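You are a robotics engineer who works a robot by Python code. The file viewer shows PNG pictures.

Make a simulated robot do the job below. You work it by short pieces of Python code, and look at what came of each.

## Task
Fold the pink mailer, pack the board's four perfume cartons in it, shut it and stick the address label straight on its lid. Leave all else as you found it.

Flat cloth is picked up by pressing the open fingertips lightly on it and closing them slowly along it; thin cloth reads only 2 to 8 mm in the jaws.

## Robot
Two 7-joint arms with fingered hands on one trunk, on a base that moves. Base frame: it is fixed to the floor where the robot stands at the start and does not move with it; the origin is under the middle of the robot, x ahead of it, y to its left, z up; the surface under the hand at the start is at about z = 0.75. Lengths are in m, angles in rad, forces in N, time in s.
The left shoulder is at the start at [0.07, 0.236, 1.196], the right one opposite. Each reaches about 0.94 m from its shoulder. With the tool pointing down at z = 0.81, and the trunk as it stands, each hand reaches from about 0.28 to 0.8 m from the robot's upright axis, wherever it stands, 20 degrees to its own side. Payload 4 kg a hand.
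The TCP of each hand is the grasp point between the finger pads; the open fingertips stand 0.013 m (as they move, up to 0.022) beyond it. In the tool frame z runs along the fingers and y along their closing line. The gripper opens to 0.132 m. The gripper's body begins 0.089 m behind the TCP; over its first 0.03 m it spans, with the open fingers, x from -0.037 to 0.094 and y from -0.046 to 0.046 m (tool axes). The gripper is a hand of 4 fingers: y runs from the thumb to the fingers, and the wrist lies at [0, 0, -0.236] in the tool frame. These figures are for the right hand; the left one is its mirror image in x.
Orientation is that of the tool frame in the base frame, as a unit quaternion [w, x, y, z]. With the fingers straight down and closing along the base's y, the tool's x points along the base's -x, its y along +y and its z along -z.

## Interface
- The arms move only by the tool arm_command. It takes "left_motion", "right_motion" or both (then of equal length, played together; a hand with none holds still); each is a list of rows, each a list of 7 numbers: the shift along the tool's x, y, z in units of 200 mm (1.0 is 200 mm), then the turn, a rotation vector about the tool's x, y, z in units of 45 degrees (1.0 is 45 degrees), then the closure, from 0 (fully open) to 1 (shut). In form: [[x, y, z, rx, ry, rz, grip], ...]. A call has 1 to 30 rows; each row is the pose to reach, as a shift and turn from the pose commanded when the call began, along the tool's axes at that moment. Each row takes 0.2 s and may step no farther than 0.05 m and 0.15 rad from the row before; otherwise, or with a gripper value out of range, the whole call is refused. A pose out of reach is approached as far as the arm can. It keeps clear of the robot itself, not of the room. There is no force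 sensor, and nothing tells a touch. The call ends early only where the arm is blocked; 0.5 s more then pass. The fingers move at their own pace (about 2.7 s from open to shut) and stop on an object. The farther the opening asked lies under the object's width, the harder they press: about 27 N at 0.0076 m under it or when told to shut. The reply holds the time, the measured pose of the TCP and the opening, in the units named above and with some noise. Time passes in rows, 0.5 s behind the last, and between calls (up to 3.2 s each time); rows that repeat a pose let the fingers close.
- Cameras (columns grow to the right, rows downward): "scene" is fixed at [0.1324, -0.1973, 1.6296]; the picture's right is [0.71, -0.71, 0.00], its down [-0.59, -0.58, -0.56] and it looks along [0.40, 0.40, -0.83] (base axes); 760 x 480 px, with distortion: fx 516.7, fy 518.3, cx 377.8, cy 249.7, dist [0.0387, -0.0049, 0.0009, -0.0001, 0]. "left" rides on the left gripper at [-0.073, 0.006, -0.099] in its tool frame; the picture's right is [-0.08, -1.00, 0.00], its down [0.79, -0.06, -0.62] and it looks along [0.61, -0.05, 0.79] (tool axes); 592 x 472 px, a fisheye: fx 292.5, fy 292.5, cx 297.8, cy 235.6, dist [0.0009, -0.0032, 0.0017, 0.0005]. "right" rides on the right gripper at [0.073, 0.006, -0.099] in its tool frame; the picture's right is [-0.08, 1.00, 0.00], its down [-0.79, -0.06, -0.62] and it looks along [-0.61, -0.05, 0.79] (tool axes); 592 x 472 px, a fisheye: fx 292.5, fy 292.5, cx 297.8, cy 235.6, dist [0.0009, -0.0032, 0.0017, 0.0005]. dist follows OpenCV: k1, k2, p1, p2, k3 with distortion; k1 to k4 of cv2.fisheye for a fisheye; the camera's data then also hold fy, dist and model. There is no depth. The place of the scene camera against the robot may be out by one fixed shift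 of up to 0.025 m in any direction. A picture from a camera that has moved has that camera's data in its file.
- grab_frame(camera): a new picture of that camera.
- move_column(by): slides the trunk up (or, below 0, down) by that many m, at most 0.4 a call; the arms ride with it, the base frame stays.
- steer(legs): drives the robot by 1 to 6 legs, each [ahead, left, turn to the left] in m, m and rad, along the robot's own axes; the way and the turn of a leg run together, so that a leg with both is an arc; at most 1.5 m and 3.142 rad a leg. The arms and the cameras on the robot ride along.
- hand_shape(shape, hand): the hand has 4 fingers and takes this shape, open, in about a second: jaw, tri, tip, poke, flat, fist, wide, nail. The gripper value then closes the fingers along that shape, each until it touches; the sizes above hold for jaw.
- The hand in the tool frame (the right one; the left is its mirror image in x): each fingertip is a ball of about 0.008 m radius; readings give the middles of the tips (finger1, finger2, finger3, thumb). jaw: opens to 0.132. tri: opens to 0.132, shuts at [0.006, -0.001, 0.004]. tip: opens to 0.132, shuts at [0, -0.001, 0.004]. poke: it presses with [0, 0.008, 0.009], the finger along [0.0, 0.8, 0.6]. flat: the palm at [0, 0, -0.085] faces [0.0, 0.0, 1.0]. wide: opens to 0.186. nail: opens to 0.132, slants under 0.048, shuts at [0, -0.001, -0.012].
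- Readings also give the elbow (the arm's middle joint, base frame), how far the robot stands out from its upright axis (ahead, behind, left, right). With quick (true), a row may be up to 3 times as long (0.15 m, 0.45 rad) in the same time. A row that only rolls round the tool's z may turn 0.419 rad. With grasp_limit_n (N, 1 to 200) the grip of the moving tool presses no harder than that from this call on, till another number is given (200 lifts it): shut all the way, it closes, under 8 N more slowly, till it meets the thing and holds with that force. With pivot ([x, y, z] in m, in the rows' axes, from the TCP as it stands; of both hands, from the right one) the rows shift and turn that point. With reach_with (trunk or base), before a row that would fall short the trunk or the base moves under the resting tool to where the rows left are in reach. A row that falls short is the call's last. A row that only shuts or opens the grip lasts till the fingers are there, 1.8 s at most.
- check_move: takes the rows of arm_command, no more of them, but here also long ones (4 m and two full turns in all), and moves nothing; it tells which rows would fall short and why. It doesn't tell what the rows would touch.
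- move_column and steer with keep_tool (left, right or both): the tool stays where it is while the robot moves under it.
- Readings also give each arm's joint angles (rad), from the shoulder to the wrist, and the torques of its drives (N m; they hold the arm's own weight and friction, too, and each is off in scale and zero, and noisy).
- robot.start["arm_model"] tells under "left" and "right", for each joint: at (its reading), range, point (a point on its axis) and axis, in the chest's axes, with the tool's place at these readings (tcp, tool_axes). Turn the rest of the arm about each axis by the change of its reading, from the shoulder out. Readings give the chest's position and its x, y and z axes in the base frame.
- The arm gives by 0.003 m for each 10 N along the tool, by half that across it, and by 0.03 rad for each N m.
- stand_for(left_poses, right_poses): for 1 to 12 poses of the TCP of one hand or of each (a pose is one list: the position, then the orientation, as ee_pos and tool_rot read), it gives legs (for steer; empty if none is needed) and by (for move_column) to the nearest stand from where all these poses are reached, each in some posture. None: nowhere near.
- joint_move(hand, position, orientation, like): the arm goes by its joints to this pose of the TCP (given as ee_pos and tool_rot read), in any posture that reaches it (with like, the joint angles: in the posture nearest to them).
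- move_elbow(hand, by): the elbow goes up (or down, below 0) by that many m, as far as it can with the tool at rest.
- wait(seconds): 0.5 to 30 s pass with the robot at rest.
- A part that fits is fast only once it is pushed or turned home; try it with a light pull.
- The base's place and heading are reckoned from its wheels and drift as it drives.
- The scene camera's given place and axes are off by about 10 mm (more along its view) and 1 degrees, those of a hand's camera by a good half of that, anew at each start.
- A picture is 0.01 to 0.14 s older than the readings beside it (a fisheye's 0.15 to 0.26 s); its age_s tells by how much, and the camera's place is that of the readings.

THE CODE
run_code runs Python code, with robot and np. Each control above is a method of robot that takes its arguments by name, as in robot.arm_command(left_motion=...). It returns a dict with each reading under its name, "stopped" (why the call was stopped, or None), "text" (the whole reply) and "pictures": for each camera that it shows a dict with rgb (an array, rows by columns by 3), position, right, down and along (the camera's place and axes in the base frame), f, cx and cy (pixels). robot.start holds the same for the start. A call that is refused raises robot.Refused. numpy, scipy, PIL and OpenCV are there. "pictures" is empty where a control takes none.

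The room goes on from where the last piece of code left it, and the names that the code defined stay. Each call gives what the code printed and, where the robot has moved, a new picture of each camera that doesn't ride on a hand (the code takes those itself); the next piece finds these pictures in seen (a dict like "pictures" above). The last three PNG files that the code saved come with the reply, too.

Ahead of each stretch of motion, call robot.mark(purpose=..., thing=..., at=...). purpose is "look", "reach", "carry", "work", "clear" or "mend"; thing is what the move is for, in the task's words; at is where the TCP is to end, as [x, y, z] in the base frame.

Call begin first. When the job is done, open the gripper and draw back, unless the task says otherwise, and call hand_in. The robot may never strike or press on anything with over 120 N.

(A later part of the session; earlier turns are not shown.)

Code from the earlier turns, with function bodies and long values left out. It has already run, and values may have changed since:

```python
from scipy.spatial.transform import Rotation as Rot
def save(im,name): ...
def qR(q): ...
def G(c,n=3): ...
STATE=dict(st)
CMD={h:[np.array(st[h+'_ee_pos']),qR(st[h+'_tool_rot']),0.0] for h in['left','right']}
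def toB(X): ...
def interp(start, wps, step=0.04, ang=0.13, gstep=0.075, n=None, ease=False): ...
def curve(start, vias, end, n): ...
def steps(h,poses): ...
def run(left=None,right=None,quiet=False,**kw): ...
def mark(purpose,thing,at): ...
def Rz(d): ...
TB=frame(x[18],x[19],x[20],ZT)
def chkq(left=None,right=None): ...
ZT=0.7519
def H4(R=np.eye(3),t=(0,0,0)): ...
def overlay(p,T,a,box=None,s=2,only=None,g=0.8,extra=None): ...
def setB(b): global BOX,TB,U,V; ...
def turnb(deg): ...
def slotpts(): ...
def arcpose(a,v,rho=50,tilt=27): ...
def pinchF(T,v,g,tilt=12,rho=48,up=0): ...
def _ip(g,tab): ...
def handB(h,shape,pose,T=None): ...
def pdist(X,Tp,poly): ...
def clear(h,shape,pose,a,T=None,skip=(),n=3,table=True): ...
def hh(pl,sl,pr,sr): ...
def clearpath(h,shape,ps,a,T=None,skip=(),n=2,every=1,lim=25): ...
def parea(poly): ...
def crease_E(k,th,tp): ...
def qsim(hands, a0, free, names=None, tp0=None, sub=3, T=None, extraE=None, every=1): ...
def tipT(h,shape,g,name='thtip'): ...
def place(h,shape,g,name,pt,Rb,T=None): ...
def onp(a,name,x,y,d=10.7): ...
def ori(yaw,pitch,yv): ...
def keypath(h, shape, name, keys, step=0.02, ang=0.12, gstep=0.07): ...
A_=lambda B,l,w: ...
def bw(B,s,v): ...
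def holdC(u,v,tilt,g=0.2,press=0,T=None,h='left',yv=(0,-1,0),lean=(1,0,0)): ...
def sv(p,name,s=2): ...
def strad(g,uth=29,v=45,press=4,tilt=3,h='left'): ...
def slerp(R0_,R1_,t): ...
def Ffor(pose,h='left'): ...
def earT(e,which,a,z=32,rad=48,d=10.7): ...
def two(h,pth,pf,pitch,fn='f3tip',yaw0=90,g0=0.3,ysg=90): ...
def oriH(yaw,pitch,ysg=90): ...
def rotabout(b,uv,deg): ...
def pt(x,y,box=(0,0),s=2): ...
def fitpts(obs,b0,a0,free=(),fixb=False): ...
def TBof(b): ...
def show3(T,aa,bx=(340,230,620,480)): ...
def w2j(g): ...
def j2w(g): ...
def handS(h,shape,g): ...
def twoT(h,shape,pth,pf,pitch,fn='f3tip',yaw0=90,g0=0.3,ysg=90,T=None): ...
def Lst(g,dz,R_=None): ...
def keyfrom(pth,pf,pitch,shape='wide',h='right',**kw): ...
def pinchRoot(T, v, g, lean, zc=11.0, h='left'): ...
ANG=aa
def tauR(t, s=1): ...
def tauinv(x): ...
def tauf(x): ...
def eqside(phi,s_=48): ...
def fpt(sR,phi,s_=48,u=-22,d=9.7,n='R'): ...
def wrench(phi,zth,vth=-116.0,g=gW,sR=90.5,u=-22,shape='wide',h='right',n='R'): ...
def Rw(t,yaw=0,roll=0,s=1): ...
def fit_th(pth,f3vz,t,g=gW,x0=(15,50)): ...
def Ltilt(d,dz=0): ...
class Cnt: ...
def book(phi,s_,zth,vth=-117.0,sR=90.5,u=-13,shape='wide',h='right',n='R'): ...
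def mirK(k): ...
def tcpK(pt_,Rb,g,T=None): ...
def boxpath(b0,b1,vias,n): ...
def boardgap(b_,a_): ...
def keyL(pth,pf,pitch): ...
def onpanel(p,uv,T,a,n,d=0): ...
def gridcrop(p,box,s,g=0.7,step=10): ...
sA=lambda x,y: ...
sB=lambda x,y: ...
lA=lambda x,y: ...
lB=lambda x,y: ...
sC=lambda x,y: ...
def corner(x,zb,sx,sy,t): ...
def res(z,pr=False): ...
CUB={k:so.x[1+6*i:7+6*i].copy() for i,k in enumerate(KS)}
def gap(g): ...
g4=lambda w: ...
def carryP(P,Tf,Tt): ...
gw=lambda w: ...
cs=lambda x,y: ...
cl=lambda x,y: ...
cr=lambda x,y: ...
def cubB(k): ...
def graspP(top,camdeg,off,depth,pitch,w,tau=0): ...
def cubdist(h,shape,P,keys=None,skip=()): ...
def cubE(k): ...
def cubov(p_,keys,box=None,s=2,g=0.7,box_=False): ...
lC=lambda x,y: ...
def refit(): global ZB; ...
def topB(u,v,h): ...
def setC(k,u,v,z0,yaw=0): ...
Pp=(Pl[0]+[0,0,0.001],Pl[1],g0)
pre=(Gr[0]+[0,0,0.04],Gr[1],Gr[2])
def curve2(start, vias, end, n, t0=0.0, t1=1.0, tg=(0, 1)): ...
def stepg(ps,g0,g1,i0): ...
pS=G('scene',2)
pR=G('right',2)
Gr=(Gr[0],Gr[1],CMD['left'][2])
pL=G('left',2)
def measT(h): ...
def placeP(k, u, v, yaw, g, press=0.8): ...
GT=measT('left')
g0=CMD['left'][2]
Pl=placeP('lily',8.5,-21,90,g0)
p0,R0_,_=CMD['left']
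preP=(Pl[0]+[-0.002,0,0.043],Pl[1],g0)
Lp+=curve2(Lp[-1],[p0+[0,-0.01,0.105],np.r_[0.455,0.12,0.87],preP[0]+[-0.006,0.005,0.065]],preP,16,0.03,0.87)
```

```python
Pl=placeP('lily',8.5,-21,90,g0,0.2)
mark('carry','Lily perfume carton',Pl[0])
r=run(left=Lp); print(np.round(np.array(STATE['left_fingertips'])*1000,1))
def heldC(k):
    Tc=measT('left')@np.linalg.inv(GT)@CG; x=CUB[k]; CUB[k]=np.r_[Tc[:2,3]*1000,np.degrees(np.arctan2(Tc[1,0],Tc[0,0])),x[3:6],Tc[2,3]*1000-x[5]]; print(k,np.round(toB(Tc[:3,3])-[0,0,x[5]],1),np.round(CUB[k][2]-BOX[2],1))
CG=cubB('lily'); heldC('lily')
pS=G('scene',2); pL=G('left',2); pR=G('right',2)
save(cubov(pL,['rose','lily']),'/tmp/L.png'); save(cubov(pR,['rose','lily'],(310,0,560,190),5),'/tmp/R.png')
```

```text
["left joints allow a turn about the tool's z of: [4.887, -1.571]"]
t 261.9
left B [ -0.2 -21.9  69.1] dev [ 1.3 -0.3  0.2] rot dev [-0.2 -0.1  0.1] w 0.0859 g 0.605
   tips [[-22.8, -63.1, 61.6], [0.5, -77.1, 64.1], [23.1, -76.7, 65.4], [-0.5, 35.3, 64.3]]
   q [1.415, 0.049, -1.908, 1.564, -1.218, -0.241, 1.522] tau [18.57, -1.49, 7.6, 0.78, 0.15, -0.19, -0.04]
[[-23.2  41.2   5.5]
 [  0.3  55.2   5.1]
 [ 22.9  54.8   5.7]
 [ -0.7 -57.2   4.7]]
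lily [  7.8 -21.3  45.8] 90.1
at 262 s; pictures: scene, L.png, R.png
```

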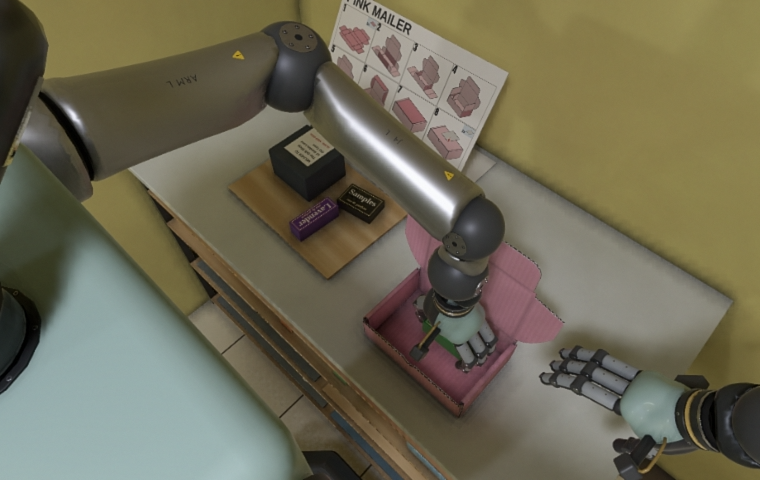

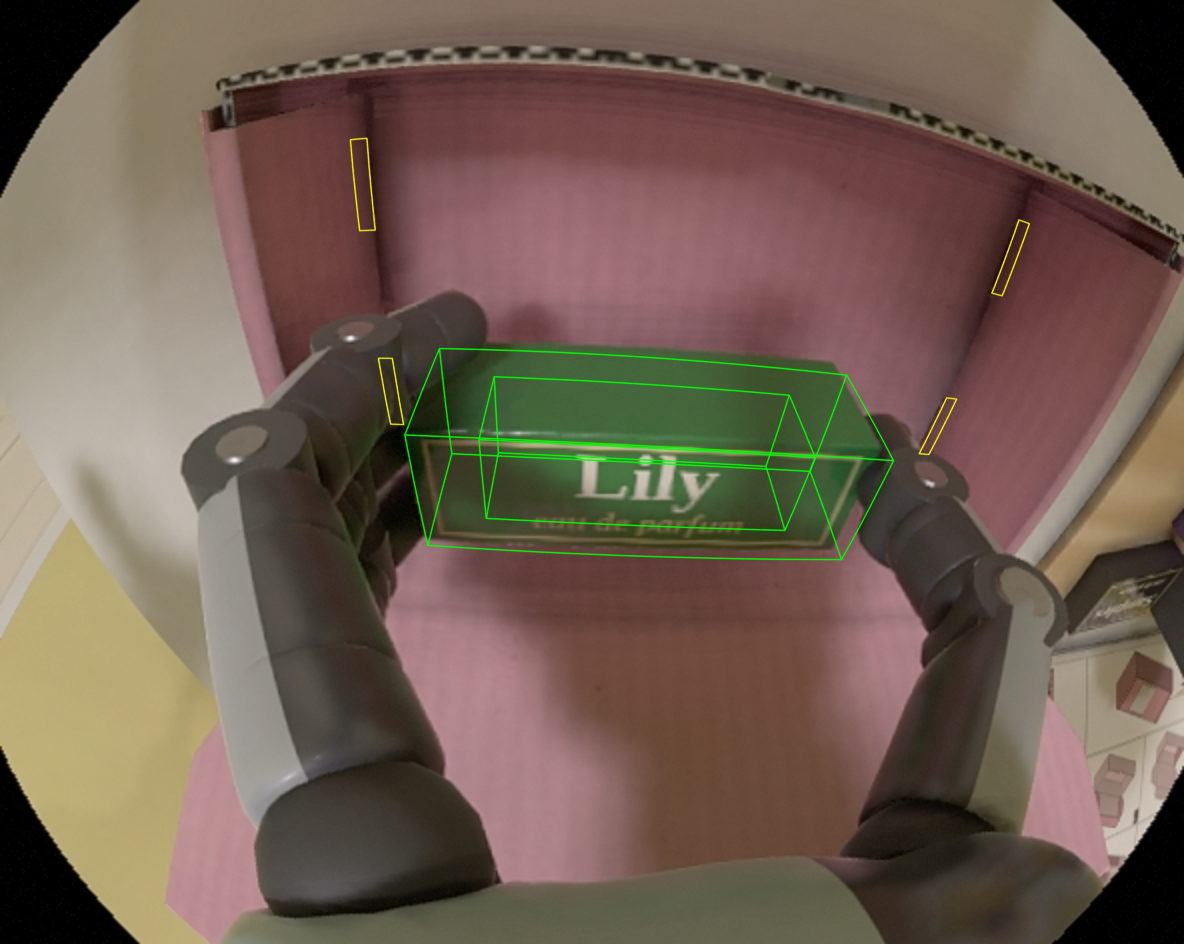

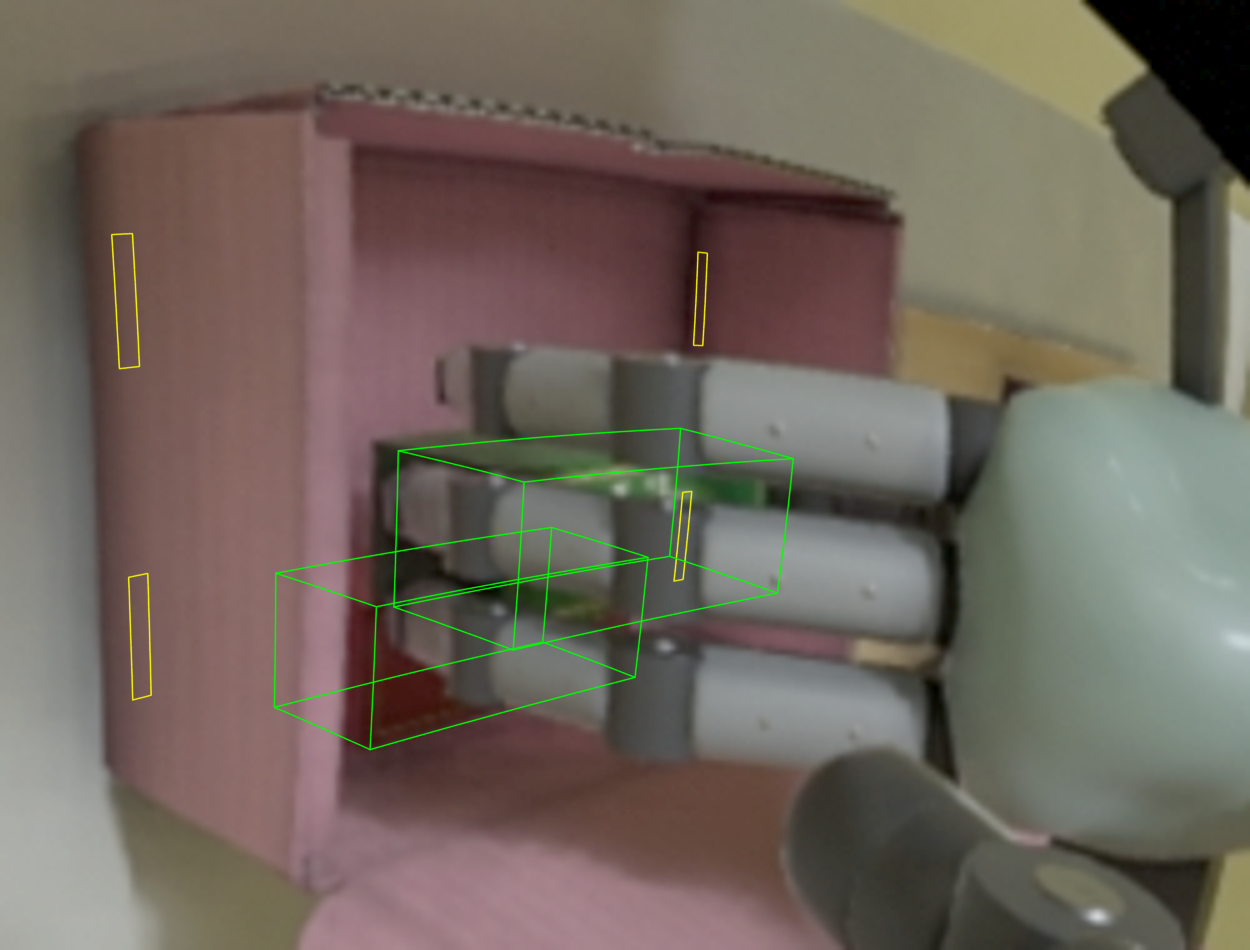

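```python
Lp=interp(CMD['left'],[(Pl[0]+[-0.001,0,0.022],Pl[1],g0,1),(Pl[0]+[0,0,0.006],Pl[1],g0,1),(*Pl,1)])
r=run(left=Lp); heldC('lily')
mark('clear','Lily perfume carton',Pl[0]+[0,0,0.06])
r=run(left=[(Pl[0],Pl[1],gw(107))])
CUB['lily'][6]=ZT*1000+3.4
pL=G('left',2); save(cubov(pL,['rose','lily']),'/tmp/L.png')
for dx,dep,tau,w in((-1.5,9,2.5,109),(-1.5,9,-2.5,109),(-2,8.5,-3,109),(0,12,0,109)):
    Gr=graspP(cubB('lav')[:3,3]+[dx/1000,0,0],90+CUB['lav'][2],7,dep,4,w,tau); X,r_,N_=handB('left','wide',Gr,np.eye(4))
    print(dx,dep,tau,cubdist('left','wide',Gr),[np.round(X[N_.index(k)],1).tolist() for k in('thtip','f2tip')])
```

```text
["left joints allow a turn about the tool's z of: [4.887, -1.745]"]
t 263.0
left B [  0.  -20.5  28.1] dev [-0.5  1.1  1.6] rot dev [ 0.  -0.2 -0.1] w 0.0858 g 0.605
   tips [[-22.8, -61.6, 20.4], [0.6, -75.7, 22.8], [23.1, -75.4, 24.2], [-0.1, 36.7, 23.6]]
   q [1.346, 0.026, -1.951, 1.471, -1.155, -0.274, 1.457] tau [16.88, -2.92, 5.86, 0.83, -0.07, 0.22, 0.08]
lily [  8.  -19.9   4.9] 89.9
["left joints allow a turn about the tool's z of: [4.887, -1.745]"]
t 264.4
left B [  0.1 -21.9  26.9] dev [-0.4 -0.3  0.4] rot dev [-0.1  0.  -0. ] w 0.1057 g 0.433
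   tips [[-22.0, -81.1, 19.7], [0.1, -83.7, 22.2], [23.2, -84.3, 24.1], [0.1, 41.0, 23.0]]
   q [1.344, 0.026, -1.953, 1.47, -1.155, -0.274, 1.456] tau [18.2, -2.02, 7.0, 0.85, 0.04, -0.12, -0.04]
-1.5 9 2.5 [('sam', (-0.2, 'thtip')), ('lav', (2.1, 'thtip')), ('disp', (30.6, 'thP'))] [[547.3, 335.3, 790.4], [422.7, 342.2, 784.0]]
-1.5 9 -2.5 [('sam', (-4.3, 'thtip')), ('lav', (1.8, 'thD')), ('disp', (30.5, 'thP'))] [[547.3, 335.0, 785.0], [422.7, 342.6, 789.4]]
-2 8.5 -3 [('sam', (-3.9, 'thtip')), ('lav', (1.4, 'thD')), ('disp', (30.5, 'thP'))] [[546.8, 334.9, 785.0], [422.2, 342.6, 790.5]]
0 12 0 [('sam', (-5.3, 'thtip')), ('lav', (2.8, 'thD')), ('disp', (30.1, 'thP'))] [[548.9, 335.1, 784.7], [424.1, 342.4, 783.7]]
at 264 s; pictures: scene, L.png
```

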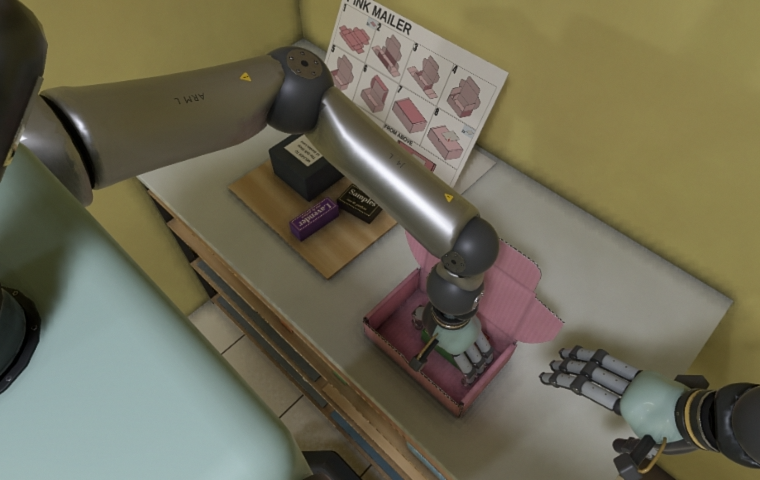

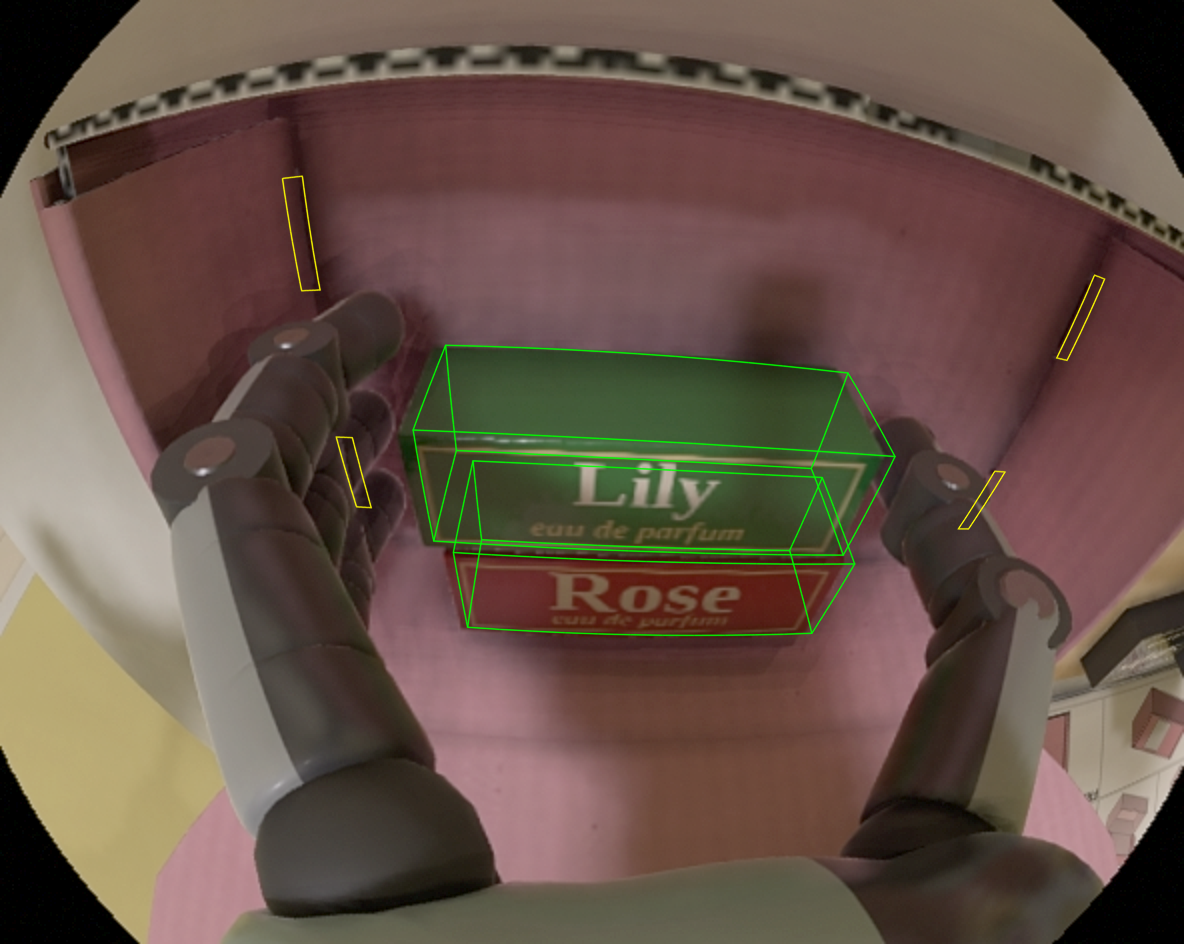

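```python
Gr=graspP(cubB('lav')[:3,3]+[-0.002,0,0],90+CUB['lav'][2],7,9,3,111,2)
pre=(Gr[0]+[0,0,0.025],Gr[1],Gr[2]); p0,R0_,g0=CMD['left']
Lp=interp(CMD['left'],[(p0+[0,0,0.025],R0_,g0,1)])
Lp+=curve2(Lp[-1],[p0+[-0.005,0,0.1],np.r_[0.44,0.1,0.88],pre[0]+[-0.01,-0.03,0.05]],pre,16,0.12,1)
Lp=stepg(Lp,g0,Gr[2],8)
clearpath('left','wide',Lp,ANG,lim=20); print([cubdist('left','wide',P)[0] for P in Lp]); s_=steps('left',Lp); c_=chkq(Lp); print(s_,c_)
assert c_.startswith('every') and s_[0]<0.05 and s_[1]<0.15
mark('reach','Lavender perfume carton',Gr[0])
r=run(left=Lp)
pL=G('left',3)
save(cubov(pL,['lav','sam']),'/tmp/L.png'); save(cubov(pL,['lav','sam'],(370,120,570,320),6,0.55),'/tmp/l.png')
```

```text
0 [('iR', 10.1, 'f3tip'), ('rR', 11.3, 'f1M')]
  1 [('iR', 11.6, 'f3tip'), ('rR', 13.2, 'f3tip')]
  2 [('iR', 17.7, 'f1tip'), ('rR', 18.4, 'f1tip')]
[('lily', (7.9, 'thtip')), ('lily', (17.7, 'f2tip')), ('lily', (27.7, 'f2tip')), ('lily', (38.7, 'f2tip')), ('lily', (49.1, 'f2tip')), ('lily', (58.2, 'f2tip')), ('lily', (64.2, 'f3tip')), ('lily', (68.3, 'f3tip')), ('lily', (84.4, 'f3tip')), ('sam', (99.3, 'thtip')), ('sam', (82.5, 'thtip')), ('lav', (62.8, 'thtip')), ('lav', (45.2, 'thtip')), ('lav', (34.9, 'thtip')), ('lav', (27.0, 'thtip')), ('lav', (19.5, 'f2tip')), ('lav', (12.9, 'f2tip'))]
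(np.float64(0.04124942820472105), np.float64(0.13042895592147077)) every row is in reach
["left joints allow a turn about the tool's z of: [2.269, -4.014]"]
t 269.0
left B [ 31.1 358.   65.5] dev [ 0.2 -1.6  0.7] rot dev [-0.2  0.1 -0. ] w 0.1076 g 0.412
   tips [[-29.1, 385.5, 57.3], [-30.3, 362.2, 58.9], [-32.9, 338.5, 60.4], [94.6, 353.7, 64.0]]
   q [1.595, 0.976, -2.15, 1.754, -0.953, -0.065, -0.881] tau [15.11, -1.36, 6.56, -0.36, 0.15, -0.09, 0.07]
at 269 s; pictures: scene, L.png, l.png
```

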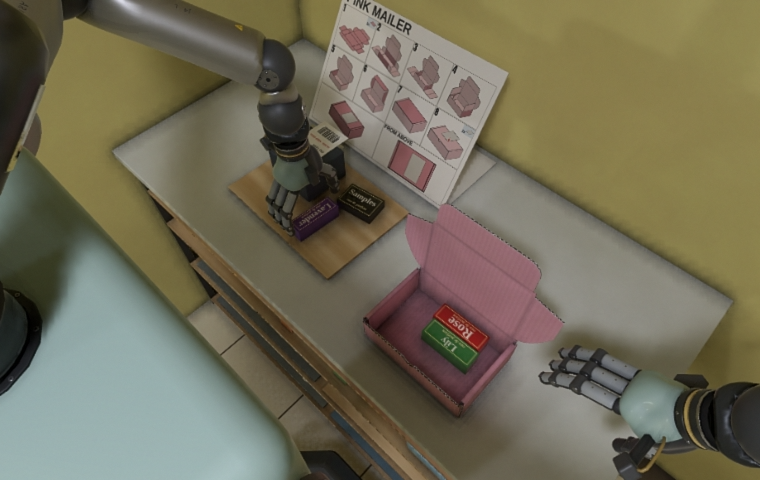

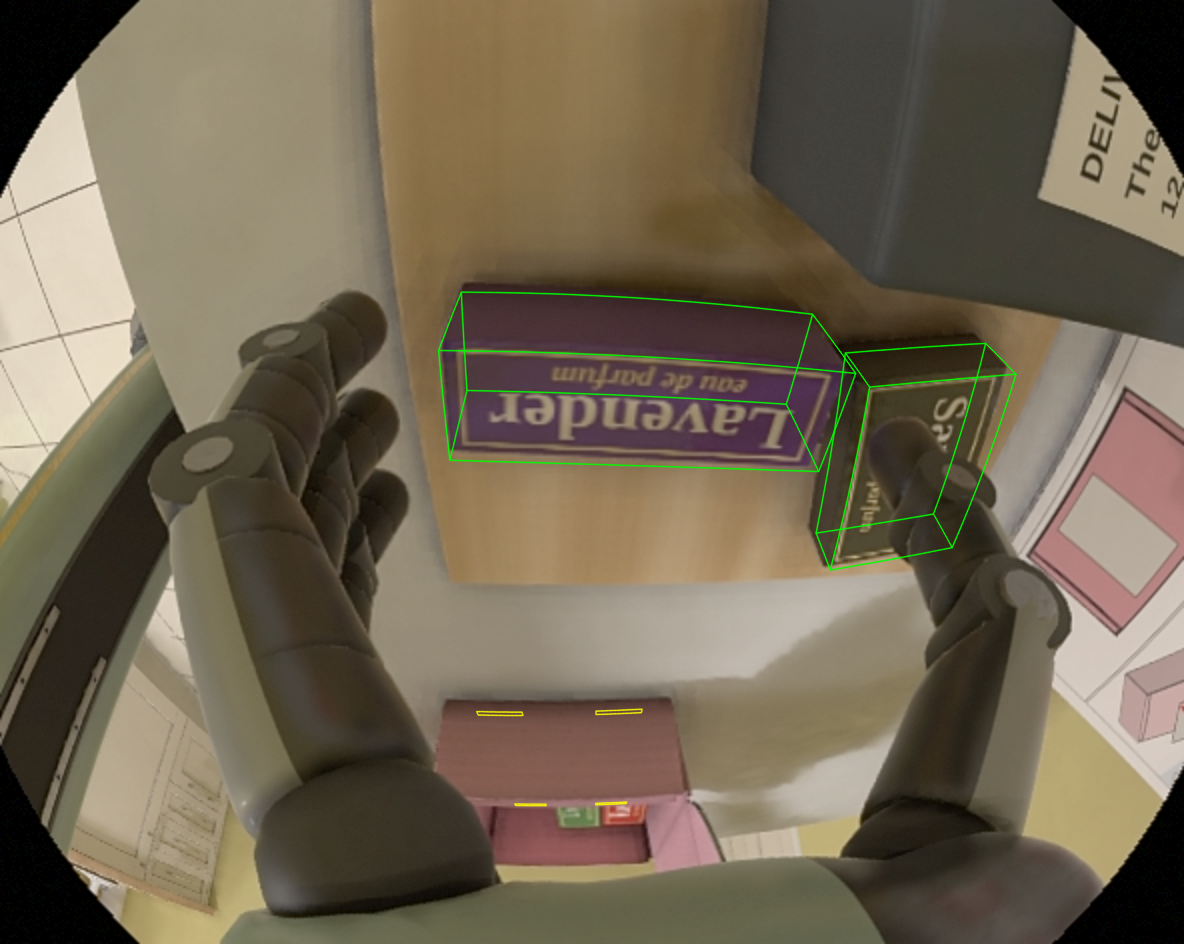

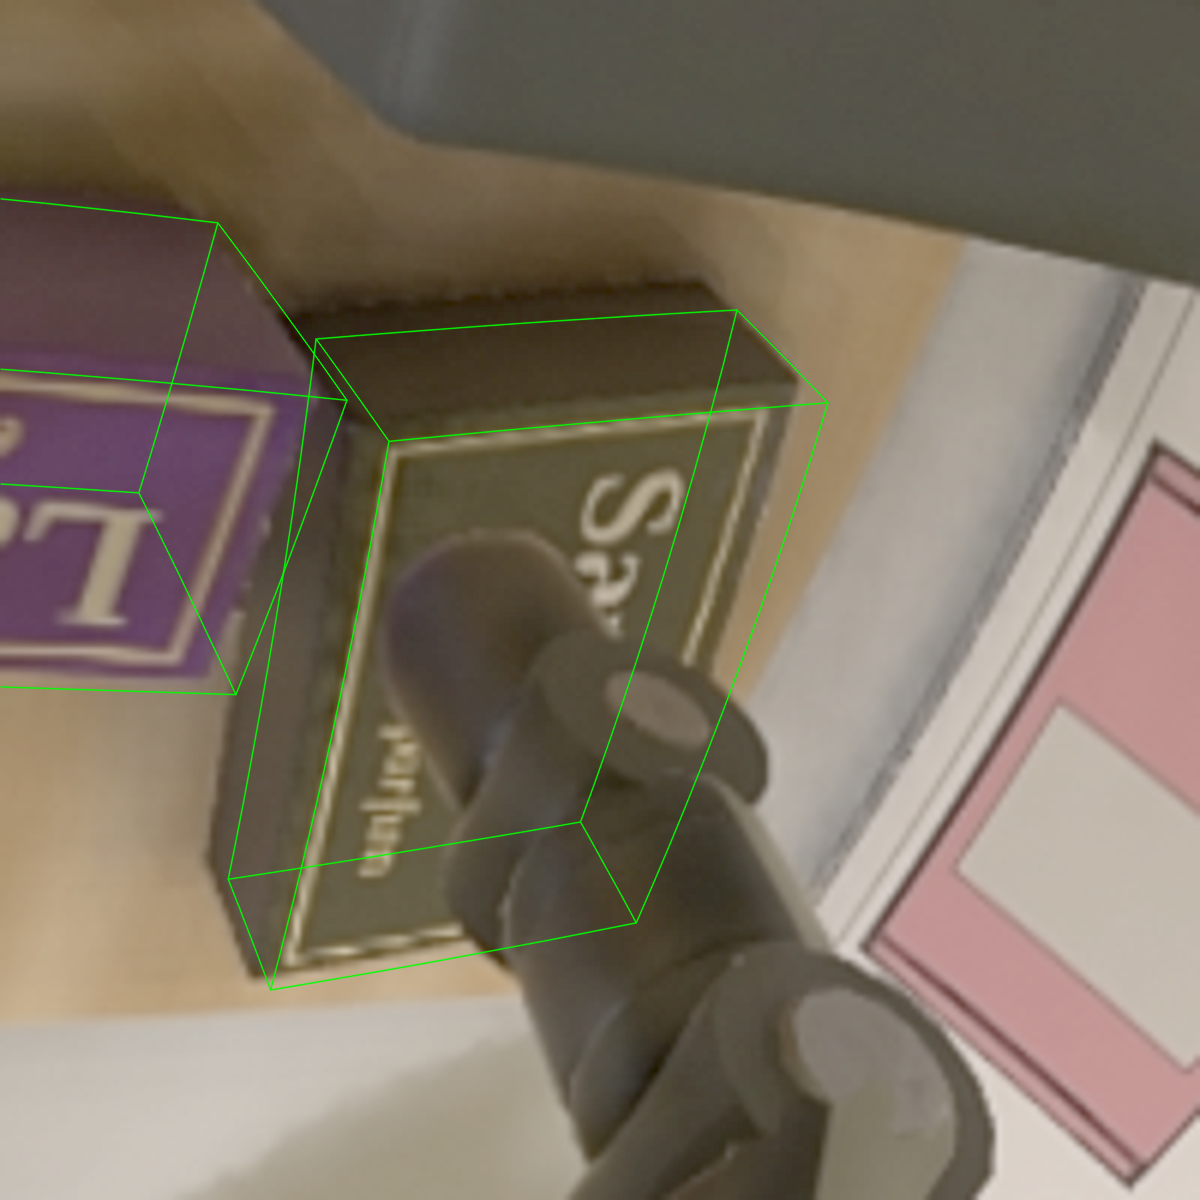

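```python
pC=pL
Gr=(Gr[0]+[-0.0005,0.0005,-0.001],Gr[1],CMD['left'][2])
Lp=interp(CMD['left'],[(Gr[0]+[0,0,0.01],Gr[1],Gr[2],1),(Gr[0]+[0,0,0.003],Gr[1],Gr[2],1),(*Gr,1)])+[(Gr[0],Gr[1],gw(75))]
r=run(left=Lp,grasp_limit_n=16)
pL=G('left',2); save(cubov(pL,['lav','sam']),'/tmp/L.png'); print(np.round(np.array(STATE['left_fingertips'])*1000,1))
GT=measT('left'); g0=CMD['left'][2]; CG=cubB('lav')
Pl=placeP('lav',-27.5,-25,90,g0,0); print(np.round(toB(Pl[0]),1),cubdist('left','wide',(Pl[0],Pl[1],gw(97)),['lily']),clear('left','wide',(Pl[0],Pl[1],gw(106)),ANG,n=4))
p0,R0_,_=CMD['left']; preP=(Pl[0]+[0,0,0.043],Pl[1],g0)
Lp=interp(CMD['left'],[(p0+[0,0,0.01],R0_,g0,1),(p0+[0,-0.002,0.03],R0_,g0,1)])
Lp+=curve2(Lp[-1],[p0+[-0.005,-0.02,0.1],np.r_[0.435,0.13,0.875],preP[0]+[0,0.01,0.065]],preP,16,0.03,0.87)
for P in Lp: print(np.round(toB(P[0])),clear('left','wide',(P[0],P[1],gw(99)),ANG,n=1,table=False)[0],cubdist('left','wide',(P[0],P[1],gw(99)),['disp'])[0],'bottom z',round(toB(P[0])[2]-28))
print(steps('left',Lp),chkq(Lp))
```

```text
["left joints allow a turn about the tool's z of: [2.094, -4.014]"]
t 271.2
left B [ 29.9 360.   39.9] dev [-0.6 -0.1  1.1] rot dev [-0.2 -0.  -0. ] w 0.0874 g 0.605
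   tips [[-11.1, 385.3, 30.9], [-26.4, 363.6, 32.9], [-21.1, 339.9, 33.5], [85.1, 357.0, 38.2]]
   q [1.538, 0.955, -2.155, 1.71, -0.902, -0.079, -0.902] tau [14.89, -0.41, 5.52, -0.26, -0.23, 0.11, 0.01]
[[-22.9  42.8   6.2]
 [ -0.1  56.6   5. ]
 [ 23.2  49.7   5.9]
 [ -0.9 -55.2   3.6]]
[-34.9 -29.3  31.4] [('lily', (8.0, 'f3tip'))] [('iR', (2.1, 'f3M')), ('F', (4.5, 'f1M')), ('rR', (5.5, 'f3M')), ('eFR', (6.6, 'f3M'))]
[ 30. 360.  49.] ('wL', (168.5, 'conn')) ('disp', (33.7, 'thP')) bottom z 21
[ 30. 358.  69.] ('wL', (167.0, 'conn')) ('disp', (36.6, 'thM')) bottom z 41
[ 29. 353.  80.] ('wL', (162.8, 'conn')) ('disp', (40.0, 'thD')) bottom z 52
[ 27. 343.  91.] ('wL', (154.2, 'conn')) ('disp', (44.4, 'thtip')) bottom z 63
[ 23. 327. 101.] ('wL', (141.3, 'conn')) ('disp', (56.0, 'thtip')) bottom z 73
[ 18. 304. 109.] ('wL', (124.4, 'conn')) ('disp', (74.1, 'thtip')) bottom z 81
[ 12. 274. 116.] ('wL', (105.0, 'conn')) ('disp', (98.0, 'thtip')) bottom z 88
[  4. 238. 121.] ('sL', (83.9, 'f3tip')) ('disp', (127.4, 'thtip')) bottom z 93
[ -3. 199. 124.] ('rL', (54.1, 'f3tip')) ('disp', (161.4, 'thtip')) bottom z 96
[-10. 157. 125.] ('rL', (43.4, 'f2tip')) ('disp', (198.1, 'thtip')) bottom z 97
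[-17. 117. 124.] ('F', (42.9, 'f1tip')) ('disp', (235.3, 'thtip')) bottom z 96
[-22.  78. 122.] ('F', (40.5, 'f1tip')) ('disp', (270.9, 'thtip')) bottom z 94
[-27.  45. 117.] ('F', (37.5, 'f1tip')) ('disp', (302.8, 'thtip')) bottom z 89
[-30.  17. 111.] ('F', (31.4, 'f1tip')) ('disp', (329.6, 'thtip')) bottom z 83
[-33.  -4. 104.] ('F', (25.5, 'f1tip')) ('disp', (350.5, 'thtip')) bottom z 76
[-34. -18.  95.] ('F', (20.0, 'f1tip')) ('disp', (365.3, 'thtip')) bottom z 67
[-35. -26.  84.] ('F', (12.9, 'f1tip')) ('disp', (373.1, 'thtip')) bottom z 56
[-35. -29.  74.] ('iR', (6.8, 'f1tip')) ('disp', (376.4, 'thtip')) bottom z 46
(np.float64(0.04196389337208242), np.float64(0.1369715960075288)) every row is in reach
at 271 s; pictures: scene, L.png
```

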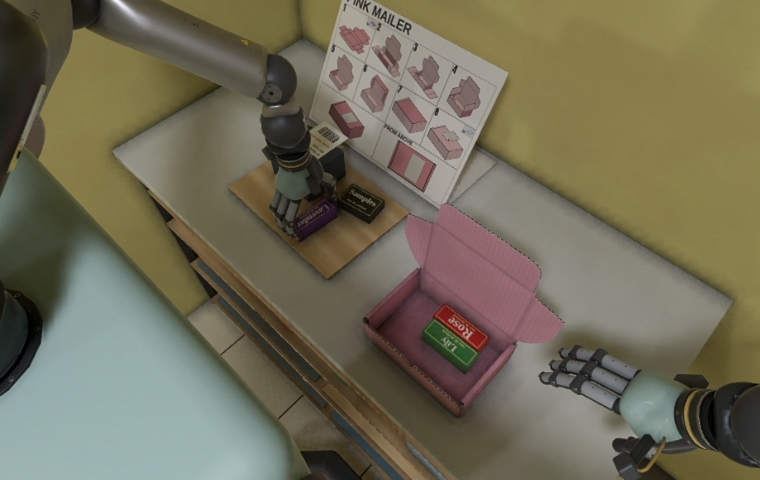

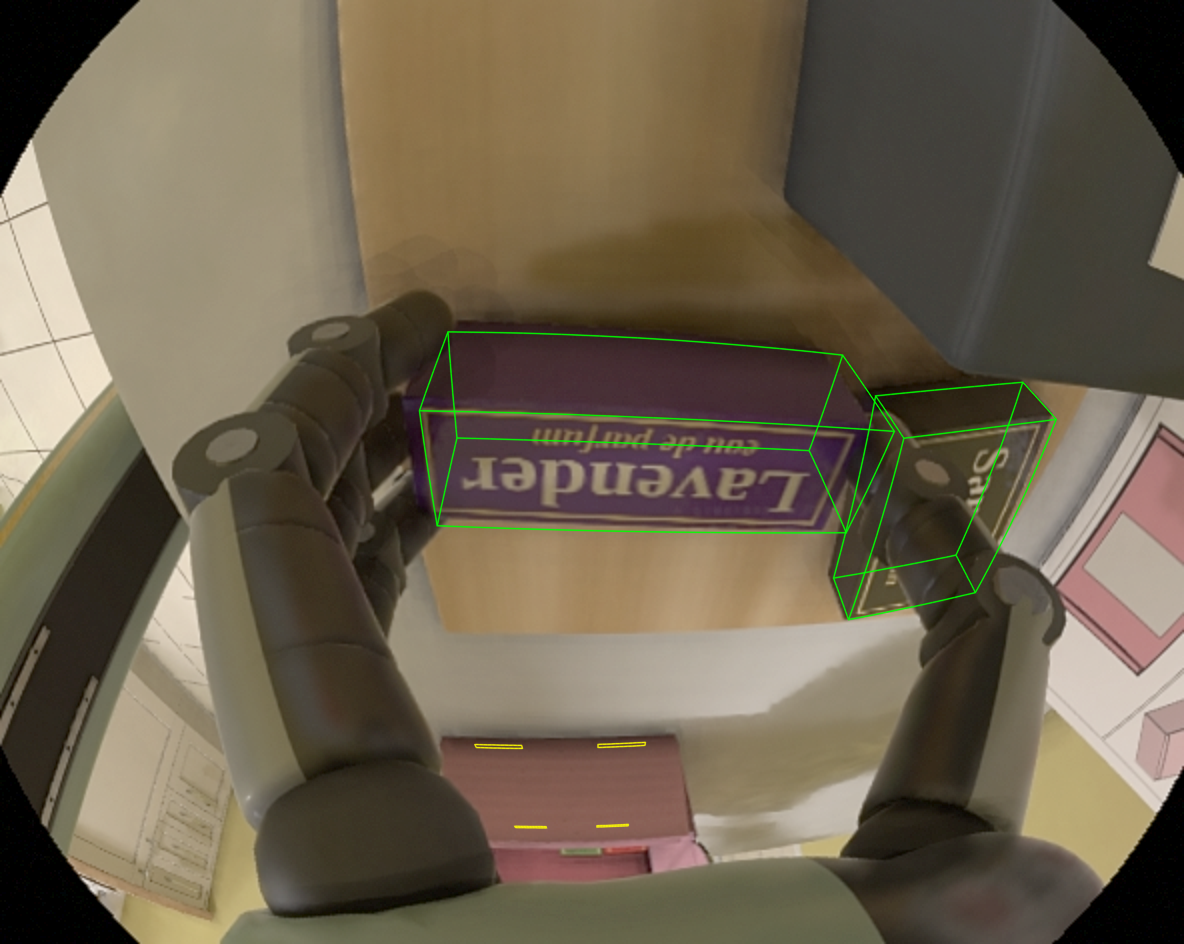

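```python
CUB['lav'][:2]+=[-2,1.5]; CG=cubB('lav')
Pl=placeP('lav',-28,-25.5,90,g0,0.3); print(np.round(toB(Pl[0]),1),clear('left','wide',(Pl[0],Pl[1],gw(105)),ANG,n=3))
preP=(Pl[0]+[0,0,0.043],Pl[1],g0)
Lp=interp(CMD['left'],[(p0+[0,0,0.01],R0_,g0,1),(p0+[0,-0.002,0.03],R0_,g0,1)])
Lp+=curve2(Lp[-1],[p0+[-0.005,-0.02,0.1],np.r_[0.435,0.13,0.875],preP[0]+[0,0.01,0.065]],preP,16,0.03,0.87)
mark('carry','Lavender perfume carton',Pl[0])
r=run(left=Lp); print(np.round(np.array(STATE['left_fingertips'])*1000,1)); heldC('lav')
pS=G('scene',2); pL=G('left',2); pR=G('right',2)
save(cubov(pL,['lav','lily']),'/tmp/L.png'); save(cubov(pR,['lav','lily'],(310,0,560,190),5),'/tmp/R.png')
```

```text
[-34.  -27.7  31.1] [('iR', (4.0, 'f3M')), ('F', (5.3, 'f1M')), ('rR', (7.3, 'f3M'))]
["left joints allow a turn about the tool's z of: [3.665, -1.396]"]
t 275.5
left B [-35.2 -28.7  73.5] dev [-1.2 -1.  -0.6] rot dev [ 0.2 -0.   0.1] w 0.0835 g 0.605
   tips [[-57.7, -70.3, 65.6], [-34.8, -85.0, 66.3], [-11.5, -78.1, 66.9], [-36.1, 26.6, 72.0]]
   q [1.487, -0.031, -1.99, 1.625, -1.203, -0.161, 1.669] tau [16.94, -1.06, 6.9, 0.39, -0.01, -0.13, -0.02]
[[-23.   41.8   5. ]
 [ -0.1  56.6   5. ]
 [ 23.2  49.7   5.9]
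 [ -0.9 -55.2   3.6]]
lav [-29.2 -26.5  45.5] 90.1
at 275 s; pictures: scene, L.png, R.png
```

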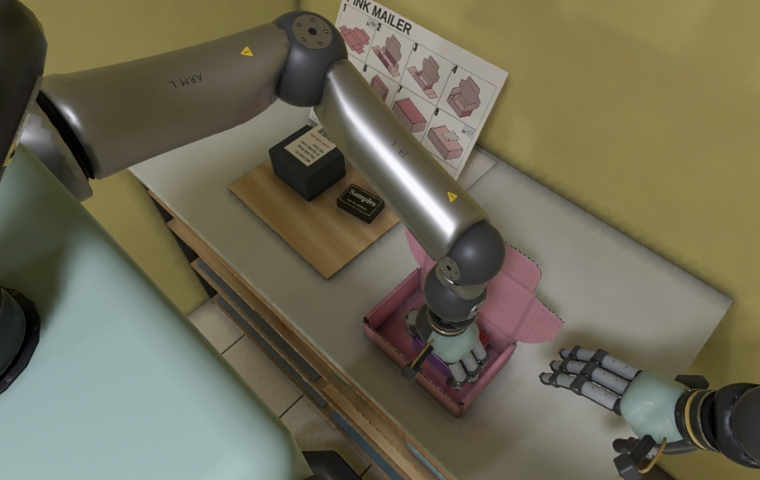

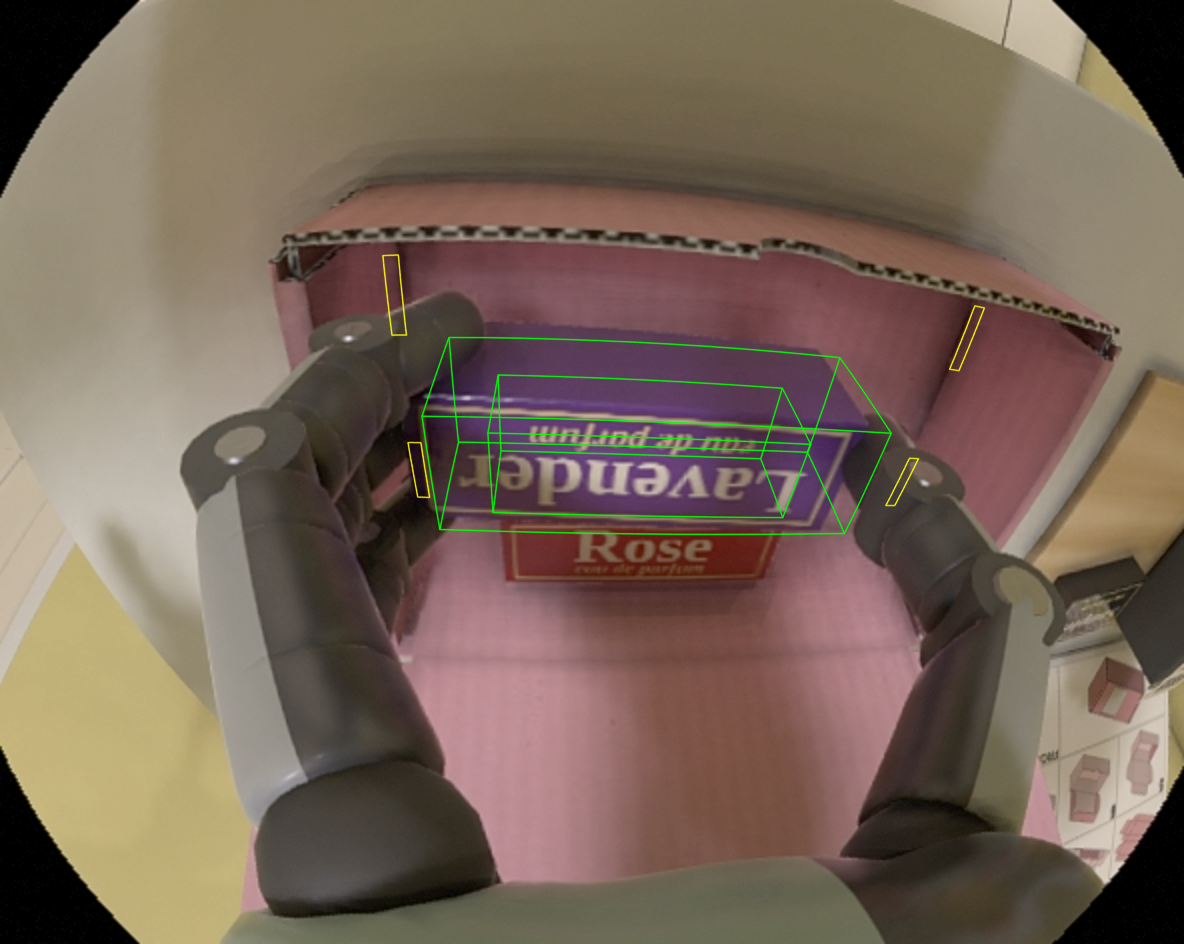

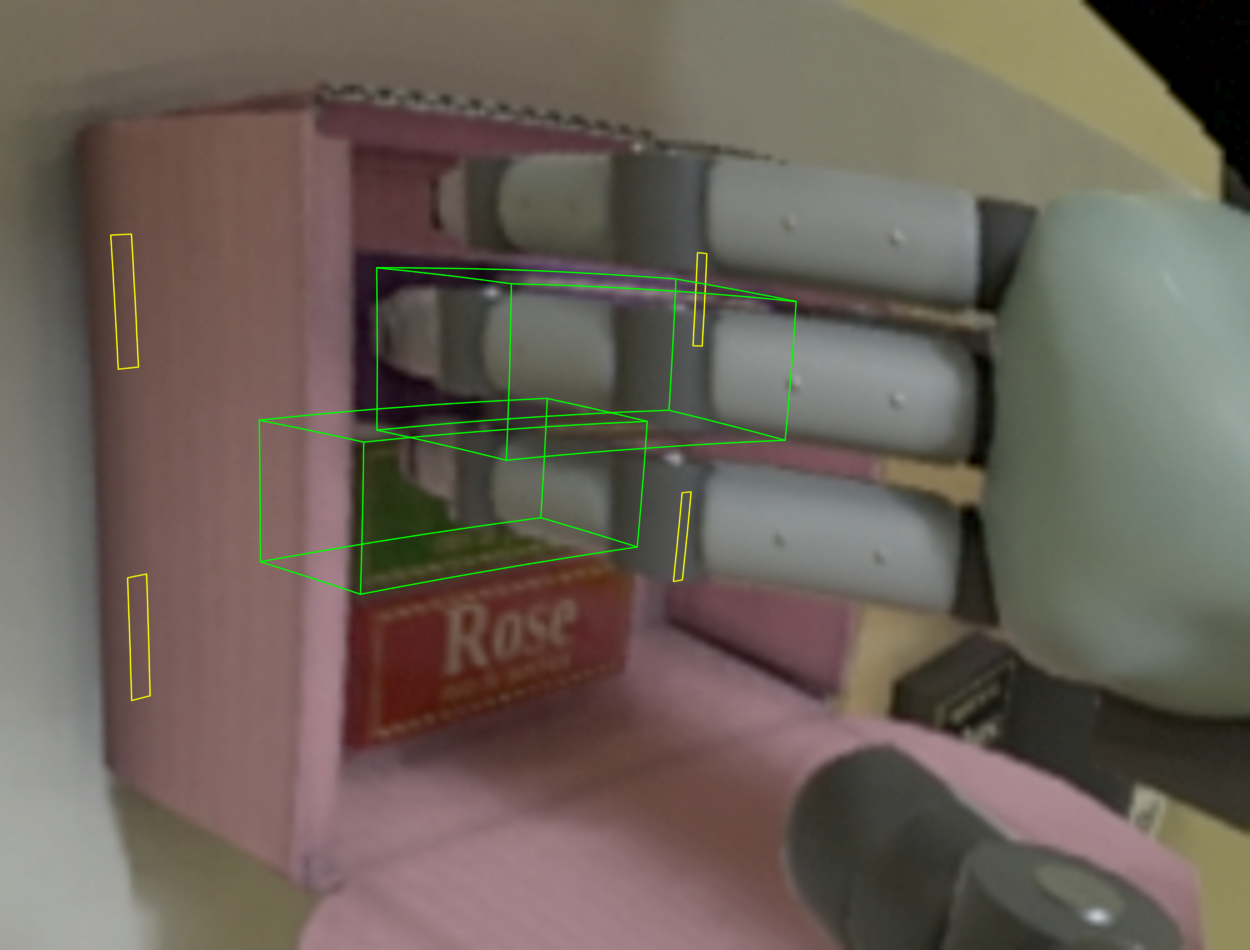

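```python
Pl=(Pl[0]+[0.001,-0.0005,0],Pl[1],g0)
Lp=interp(CMD['left'],[(Pl[0]+[0,0,0.022],Pl[1],g0,1),(Pl[0]+[0,0,0.006],Pl[1],g0,1),(*Pl,1)])
r=run(left=Lp); heldC('lav')
mark('clear','Lavender perfume carton',Pl[0]+[0,0,0.06])
r=run(left=[(Pl[0]+[0,0.001,0],Pl[1],gw(106))])
CUB['lav'][6]=ZT*1000+3.4
pL=G('left',2); save(cubov(pL,['rose','lily','lav']),'/tmp/L.png')
Gr=graspP(cubB('sam')[:3,3],180+CUB['sam'][2],2,8,0,100); print(cubdist('left','wide',Gr),np.round(toB(Gr[0]),1))
GT=H4(Gr[1],Gr[0])
for u,v in((0,63),(1,64),(0,62)):
    Pl=placeP('sam',u,v,-90,gw(88)); print(np.round(toB(Pl[0]),1),np.round(Pl[1][:,0],2),cubdist('left','wide',Pl),clear('left','wide',Pl,ANG,n=6))
```

```text
["left joints allow a turn about the tool's z of: [4.887, -1.571]"]
t 276.4
left B [-33.2 -29.2  33.3] dev [-0.2 -1.   2.2] rot dev [ 0.1 -0.  -0. ] w 0.0831 g 0.605
   tips [[-55.8, -70.7, 25.4], [-32.9, -85.6, 26.2], [-9.8, -78.1, 26.3], [-34.0, 26.1, 31.7]]
   q [1.41, -0.052, -2.039, 1.529, -1.143, -0.201, 1.602] tau [15.69, -2.03, 5.69, 0.3, 0.29, -0.14, -0.1]
lav [-27.2 -27.    5.3] 90.0
["left joints allow a turn about the tool's z of: [4.887, -1.571]"]
t 277.1
left B [-33.3 -29.8  33.2] dev [-0.3 -2.6  2.1] rot dev [-0.1 -0.2 -0. ] w 0.0858 g 0.439
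   tips [[-55.9, -71.4, 25.5], [-32.6, -87.7, 26.3], [-9.7, -80.0, 27.0], [-33.2, 27.4, 30.9]]
   q [1.41, -0.047, -2.04, 1.532, -1.138, -0.204, 1.6] tau [16.0, -2.0, 6.31, 1.26, 0.07, -0.01, -0.01]
[('sam', (8.0, 'thtip')), ('disp', (19.0, 'thM')), ('rose', (217.3, 'f1M'))] [128.5 314.3  27.4]
[-1.  65.  18.1] [ 0.01 -1.    0.  ] [('lav', (12.8, 'f3M')), ('rose', (21.1, 'thM')), ('lily', (35.9, 'thM'))] [('iL', (0.9, 'f1P')), ('rL', (1.6, 'f1P')), ('base', (3.4, 'f1tip')), ('table', (5.1, 'f1tip')), ('eFL', (5.6, 'f1P')), ('F', (7.0, 'f2M'))]
[-0.  66.  18.1] [ 0.01 -1.    0.  ] [('lav', (13.2, 'f3M')), ('rose', (22.1, 'thM')), ('lily', (37.1, 'f3tip'))] [('iL', (-0.0, 'f1P')), ('rL', (0.6, 'f1P')), ('base', (3.4, 'f1tip')), ('eFL', (4.6, 'f1P')), ('table', (5.1, 'f1tip')), ('sL', (7.8, 'f1P'))]
[-1.  64.  18.1] [ 0.01 -1.    0.  ] [('lav', (12.0, 'f3M')), ('rose', (20.1, 'thM')), ('lily', (35.1, 'thM'))] [('iL', (1.9, 'f1P')), ('rL', (2.6, 'f1P')), ('base', (3.4, 'f1tip')), ('table', (5.1, 'f1tip')), ('eFL', (6.5, 'f1P')), ('F', (7.0, 'f3M'))]
at 278 s; pictures: scene, L.png
```

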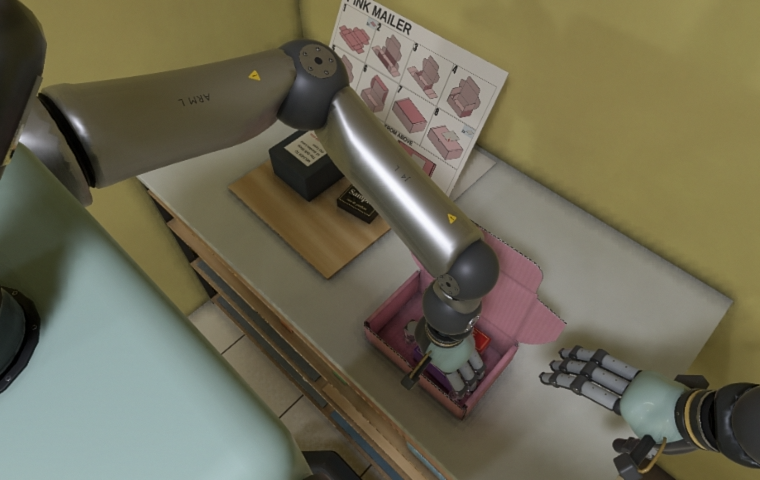

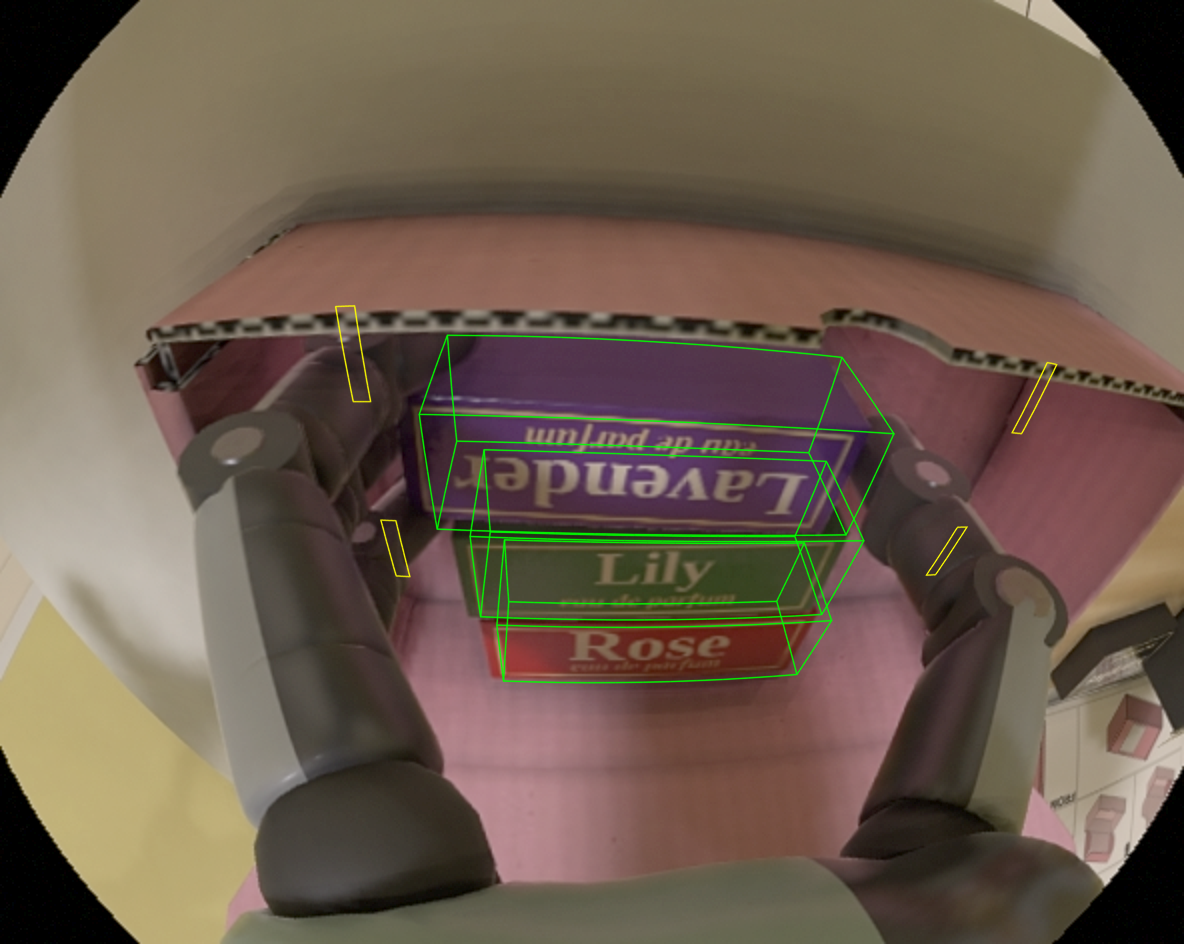

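```python
r=robot.check_move(left_motion=[[0,0,0,0,0,0,CMD['left'][2]]]); print(np.round(toB(np.array(r['left fingertips at the last pose, as now bent (base frame)'])),1))
pS=G('scene',2); pL=G('left',2); pR=G('right',2)
save(cubov(pL,['rose','lily','lav']),'/tmp/L.png'); save(overlay(pS,TB,ANG,(340,190,580,430),5),'/tmp/S.png'); save(cubov(pR,['lav'],(310,0,560,190),5,box_=True),'/tmp/R.png')
```

```text
[[-55.9 -87.6  22.1]
 [-33.  -94.8  24.1]
 [-10.  -92.   25.1]
 [-32.8  34.2  29.1]]
at 278 s; pictures: scene, L.png, S.png, R.png
```

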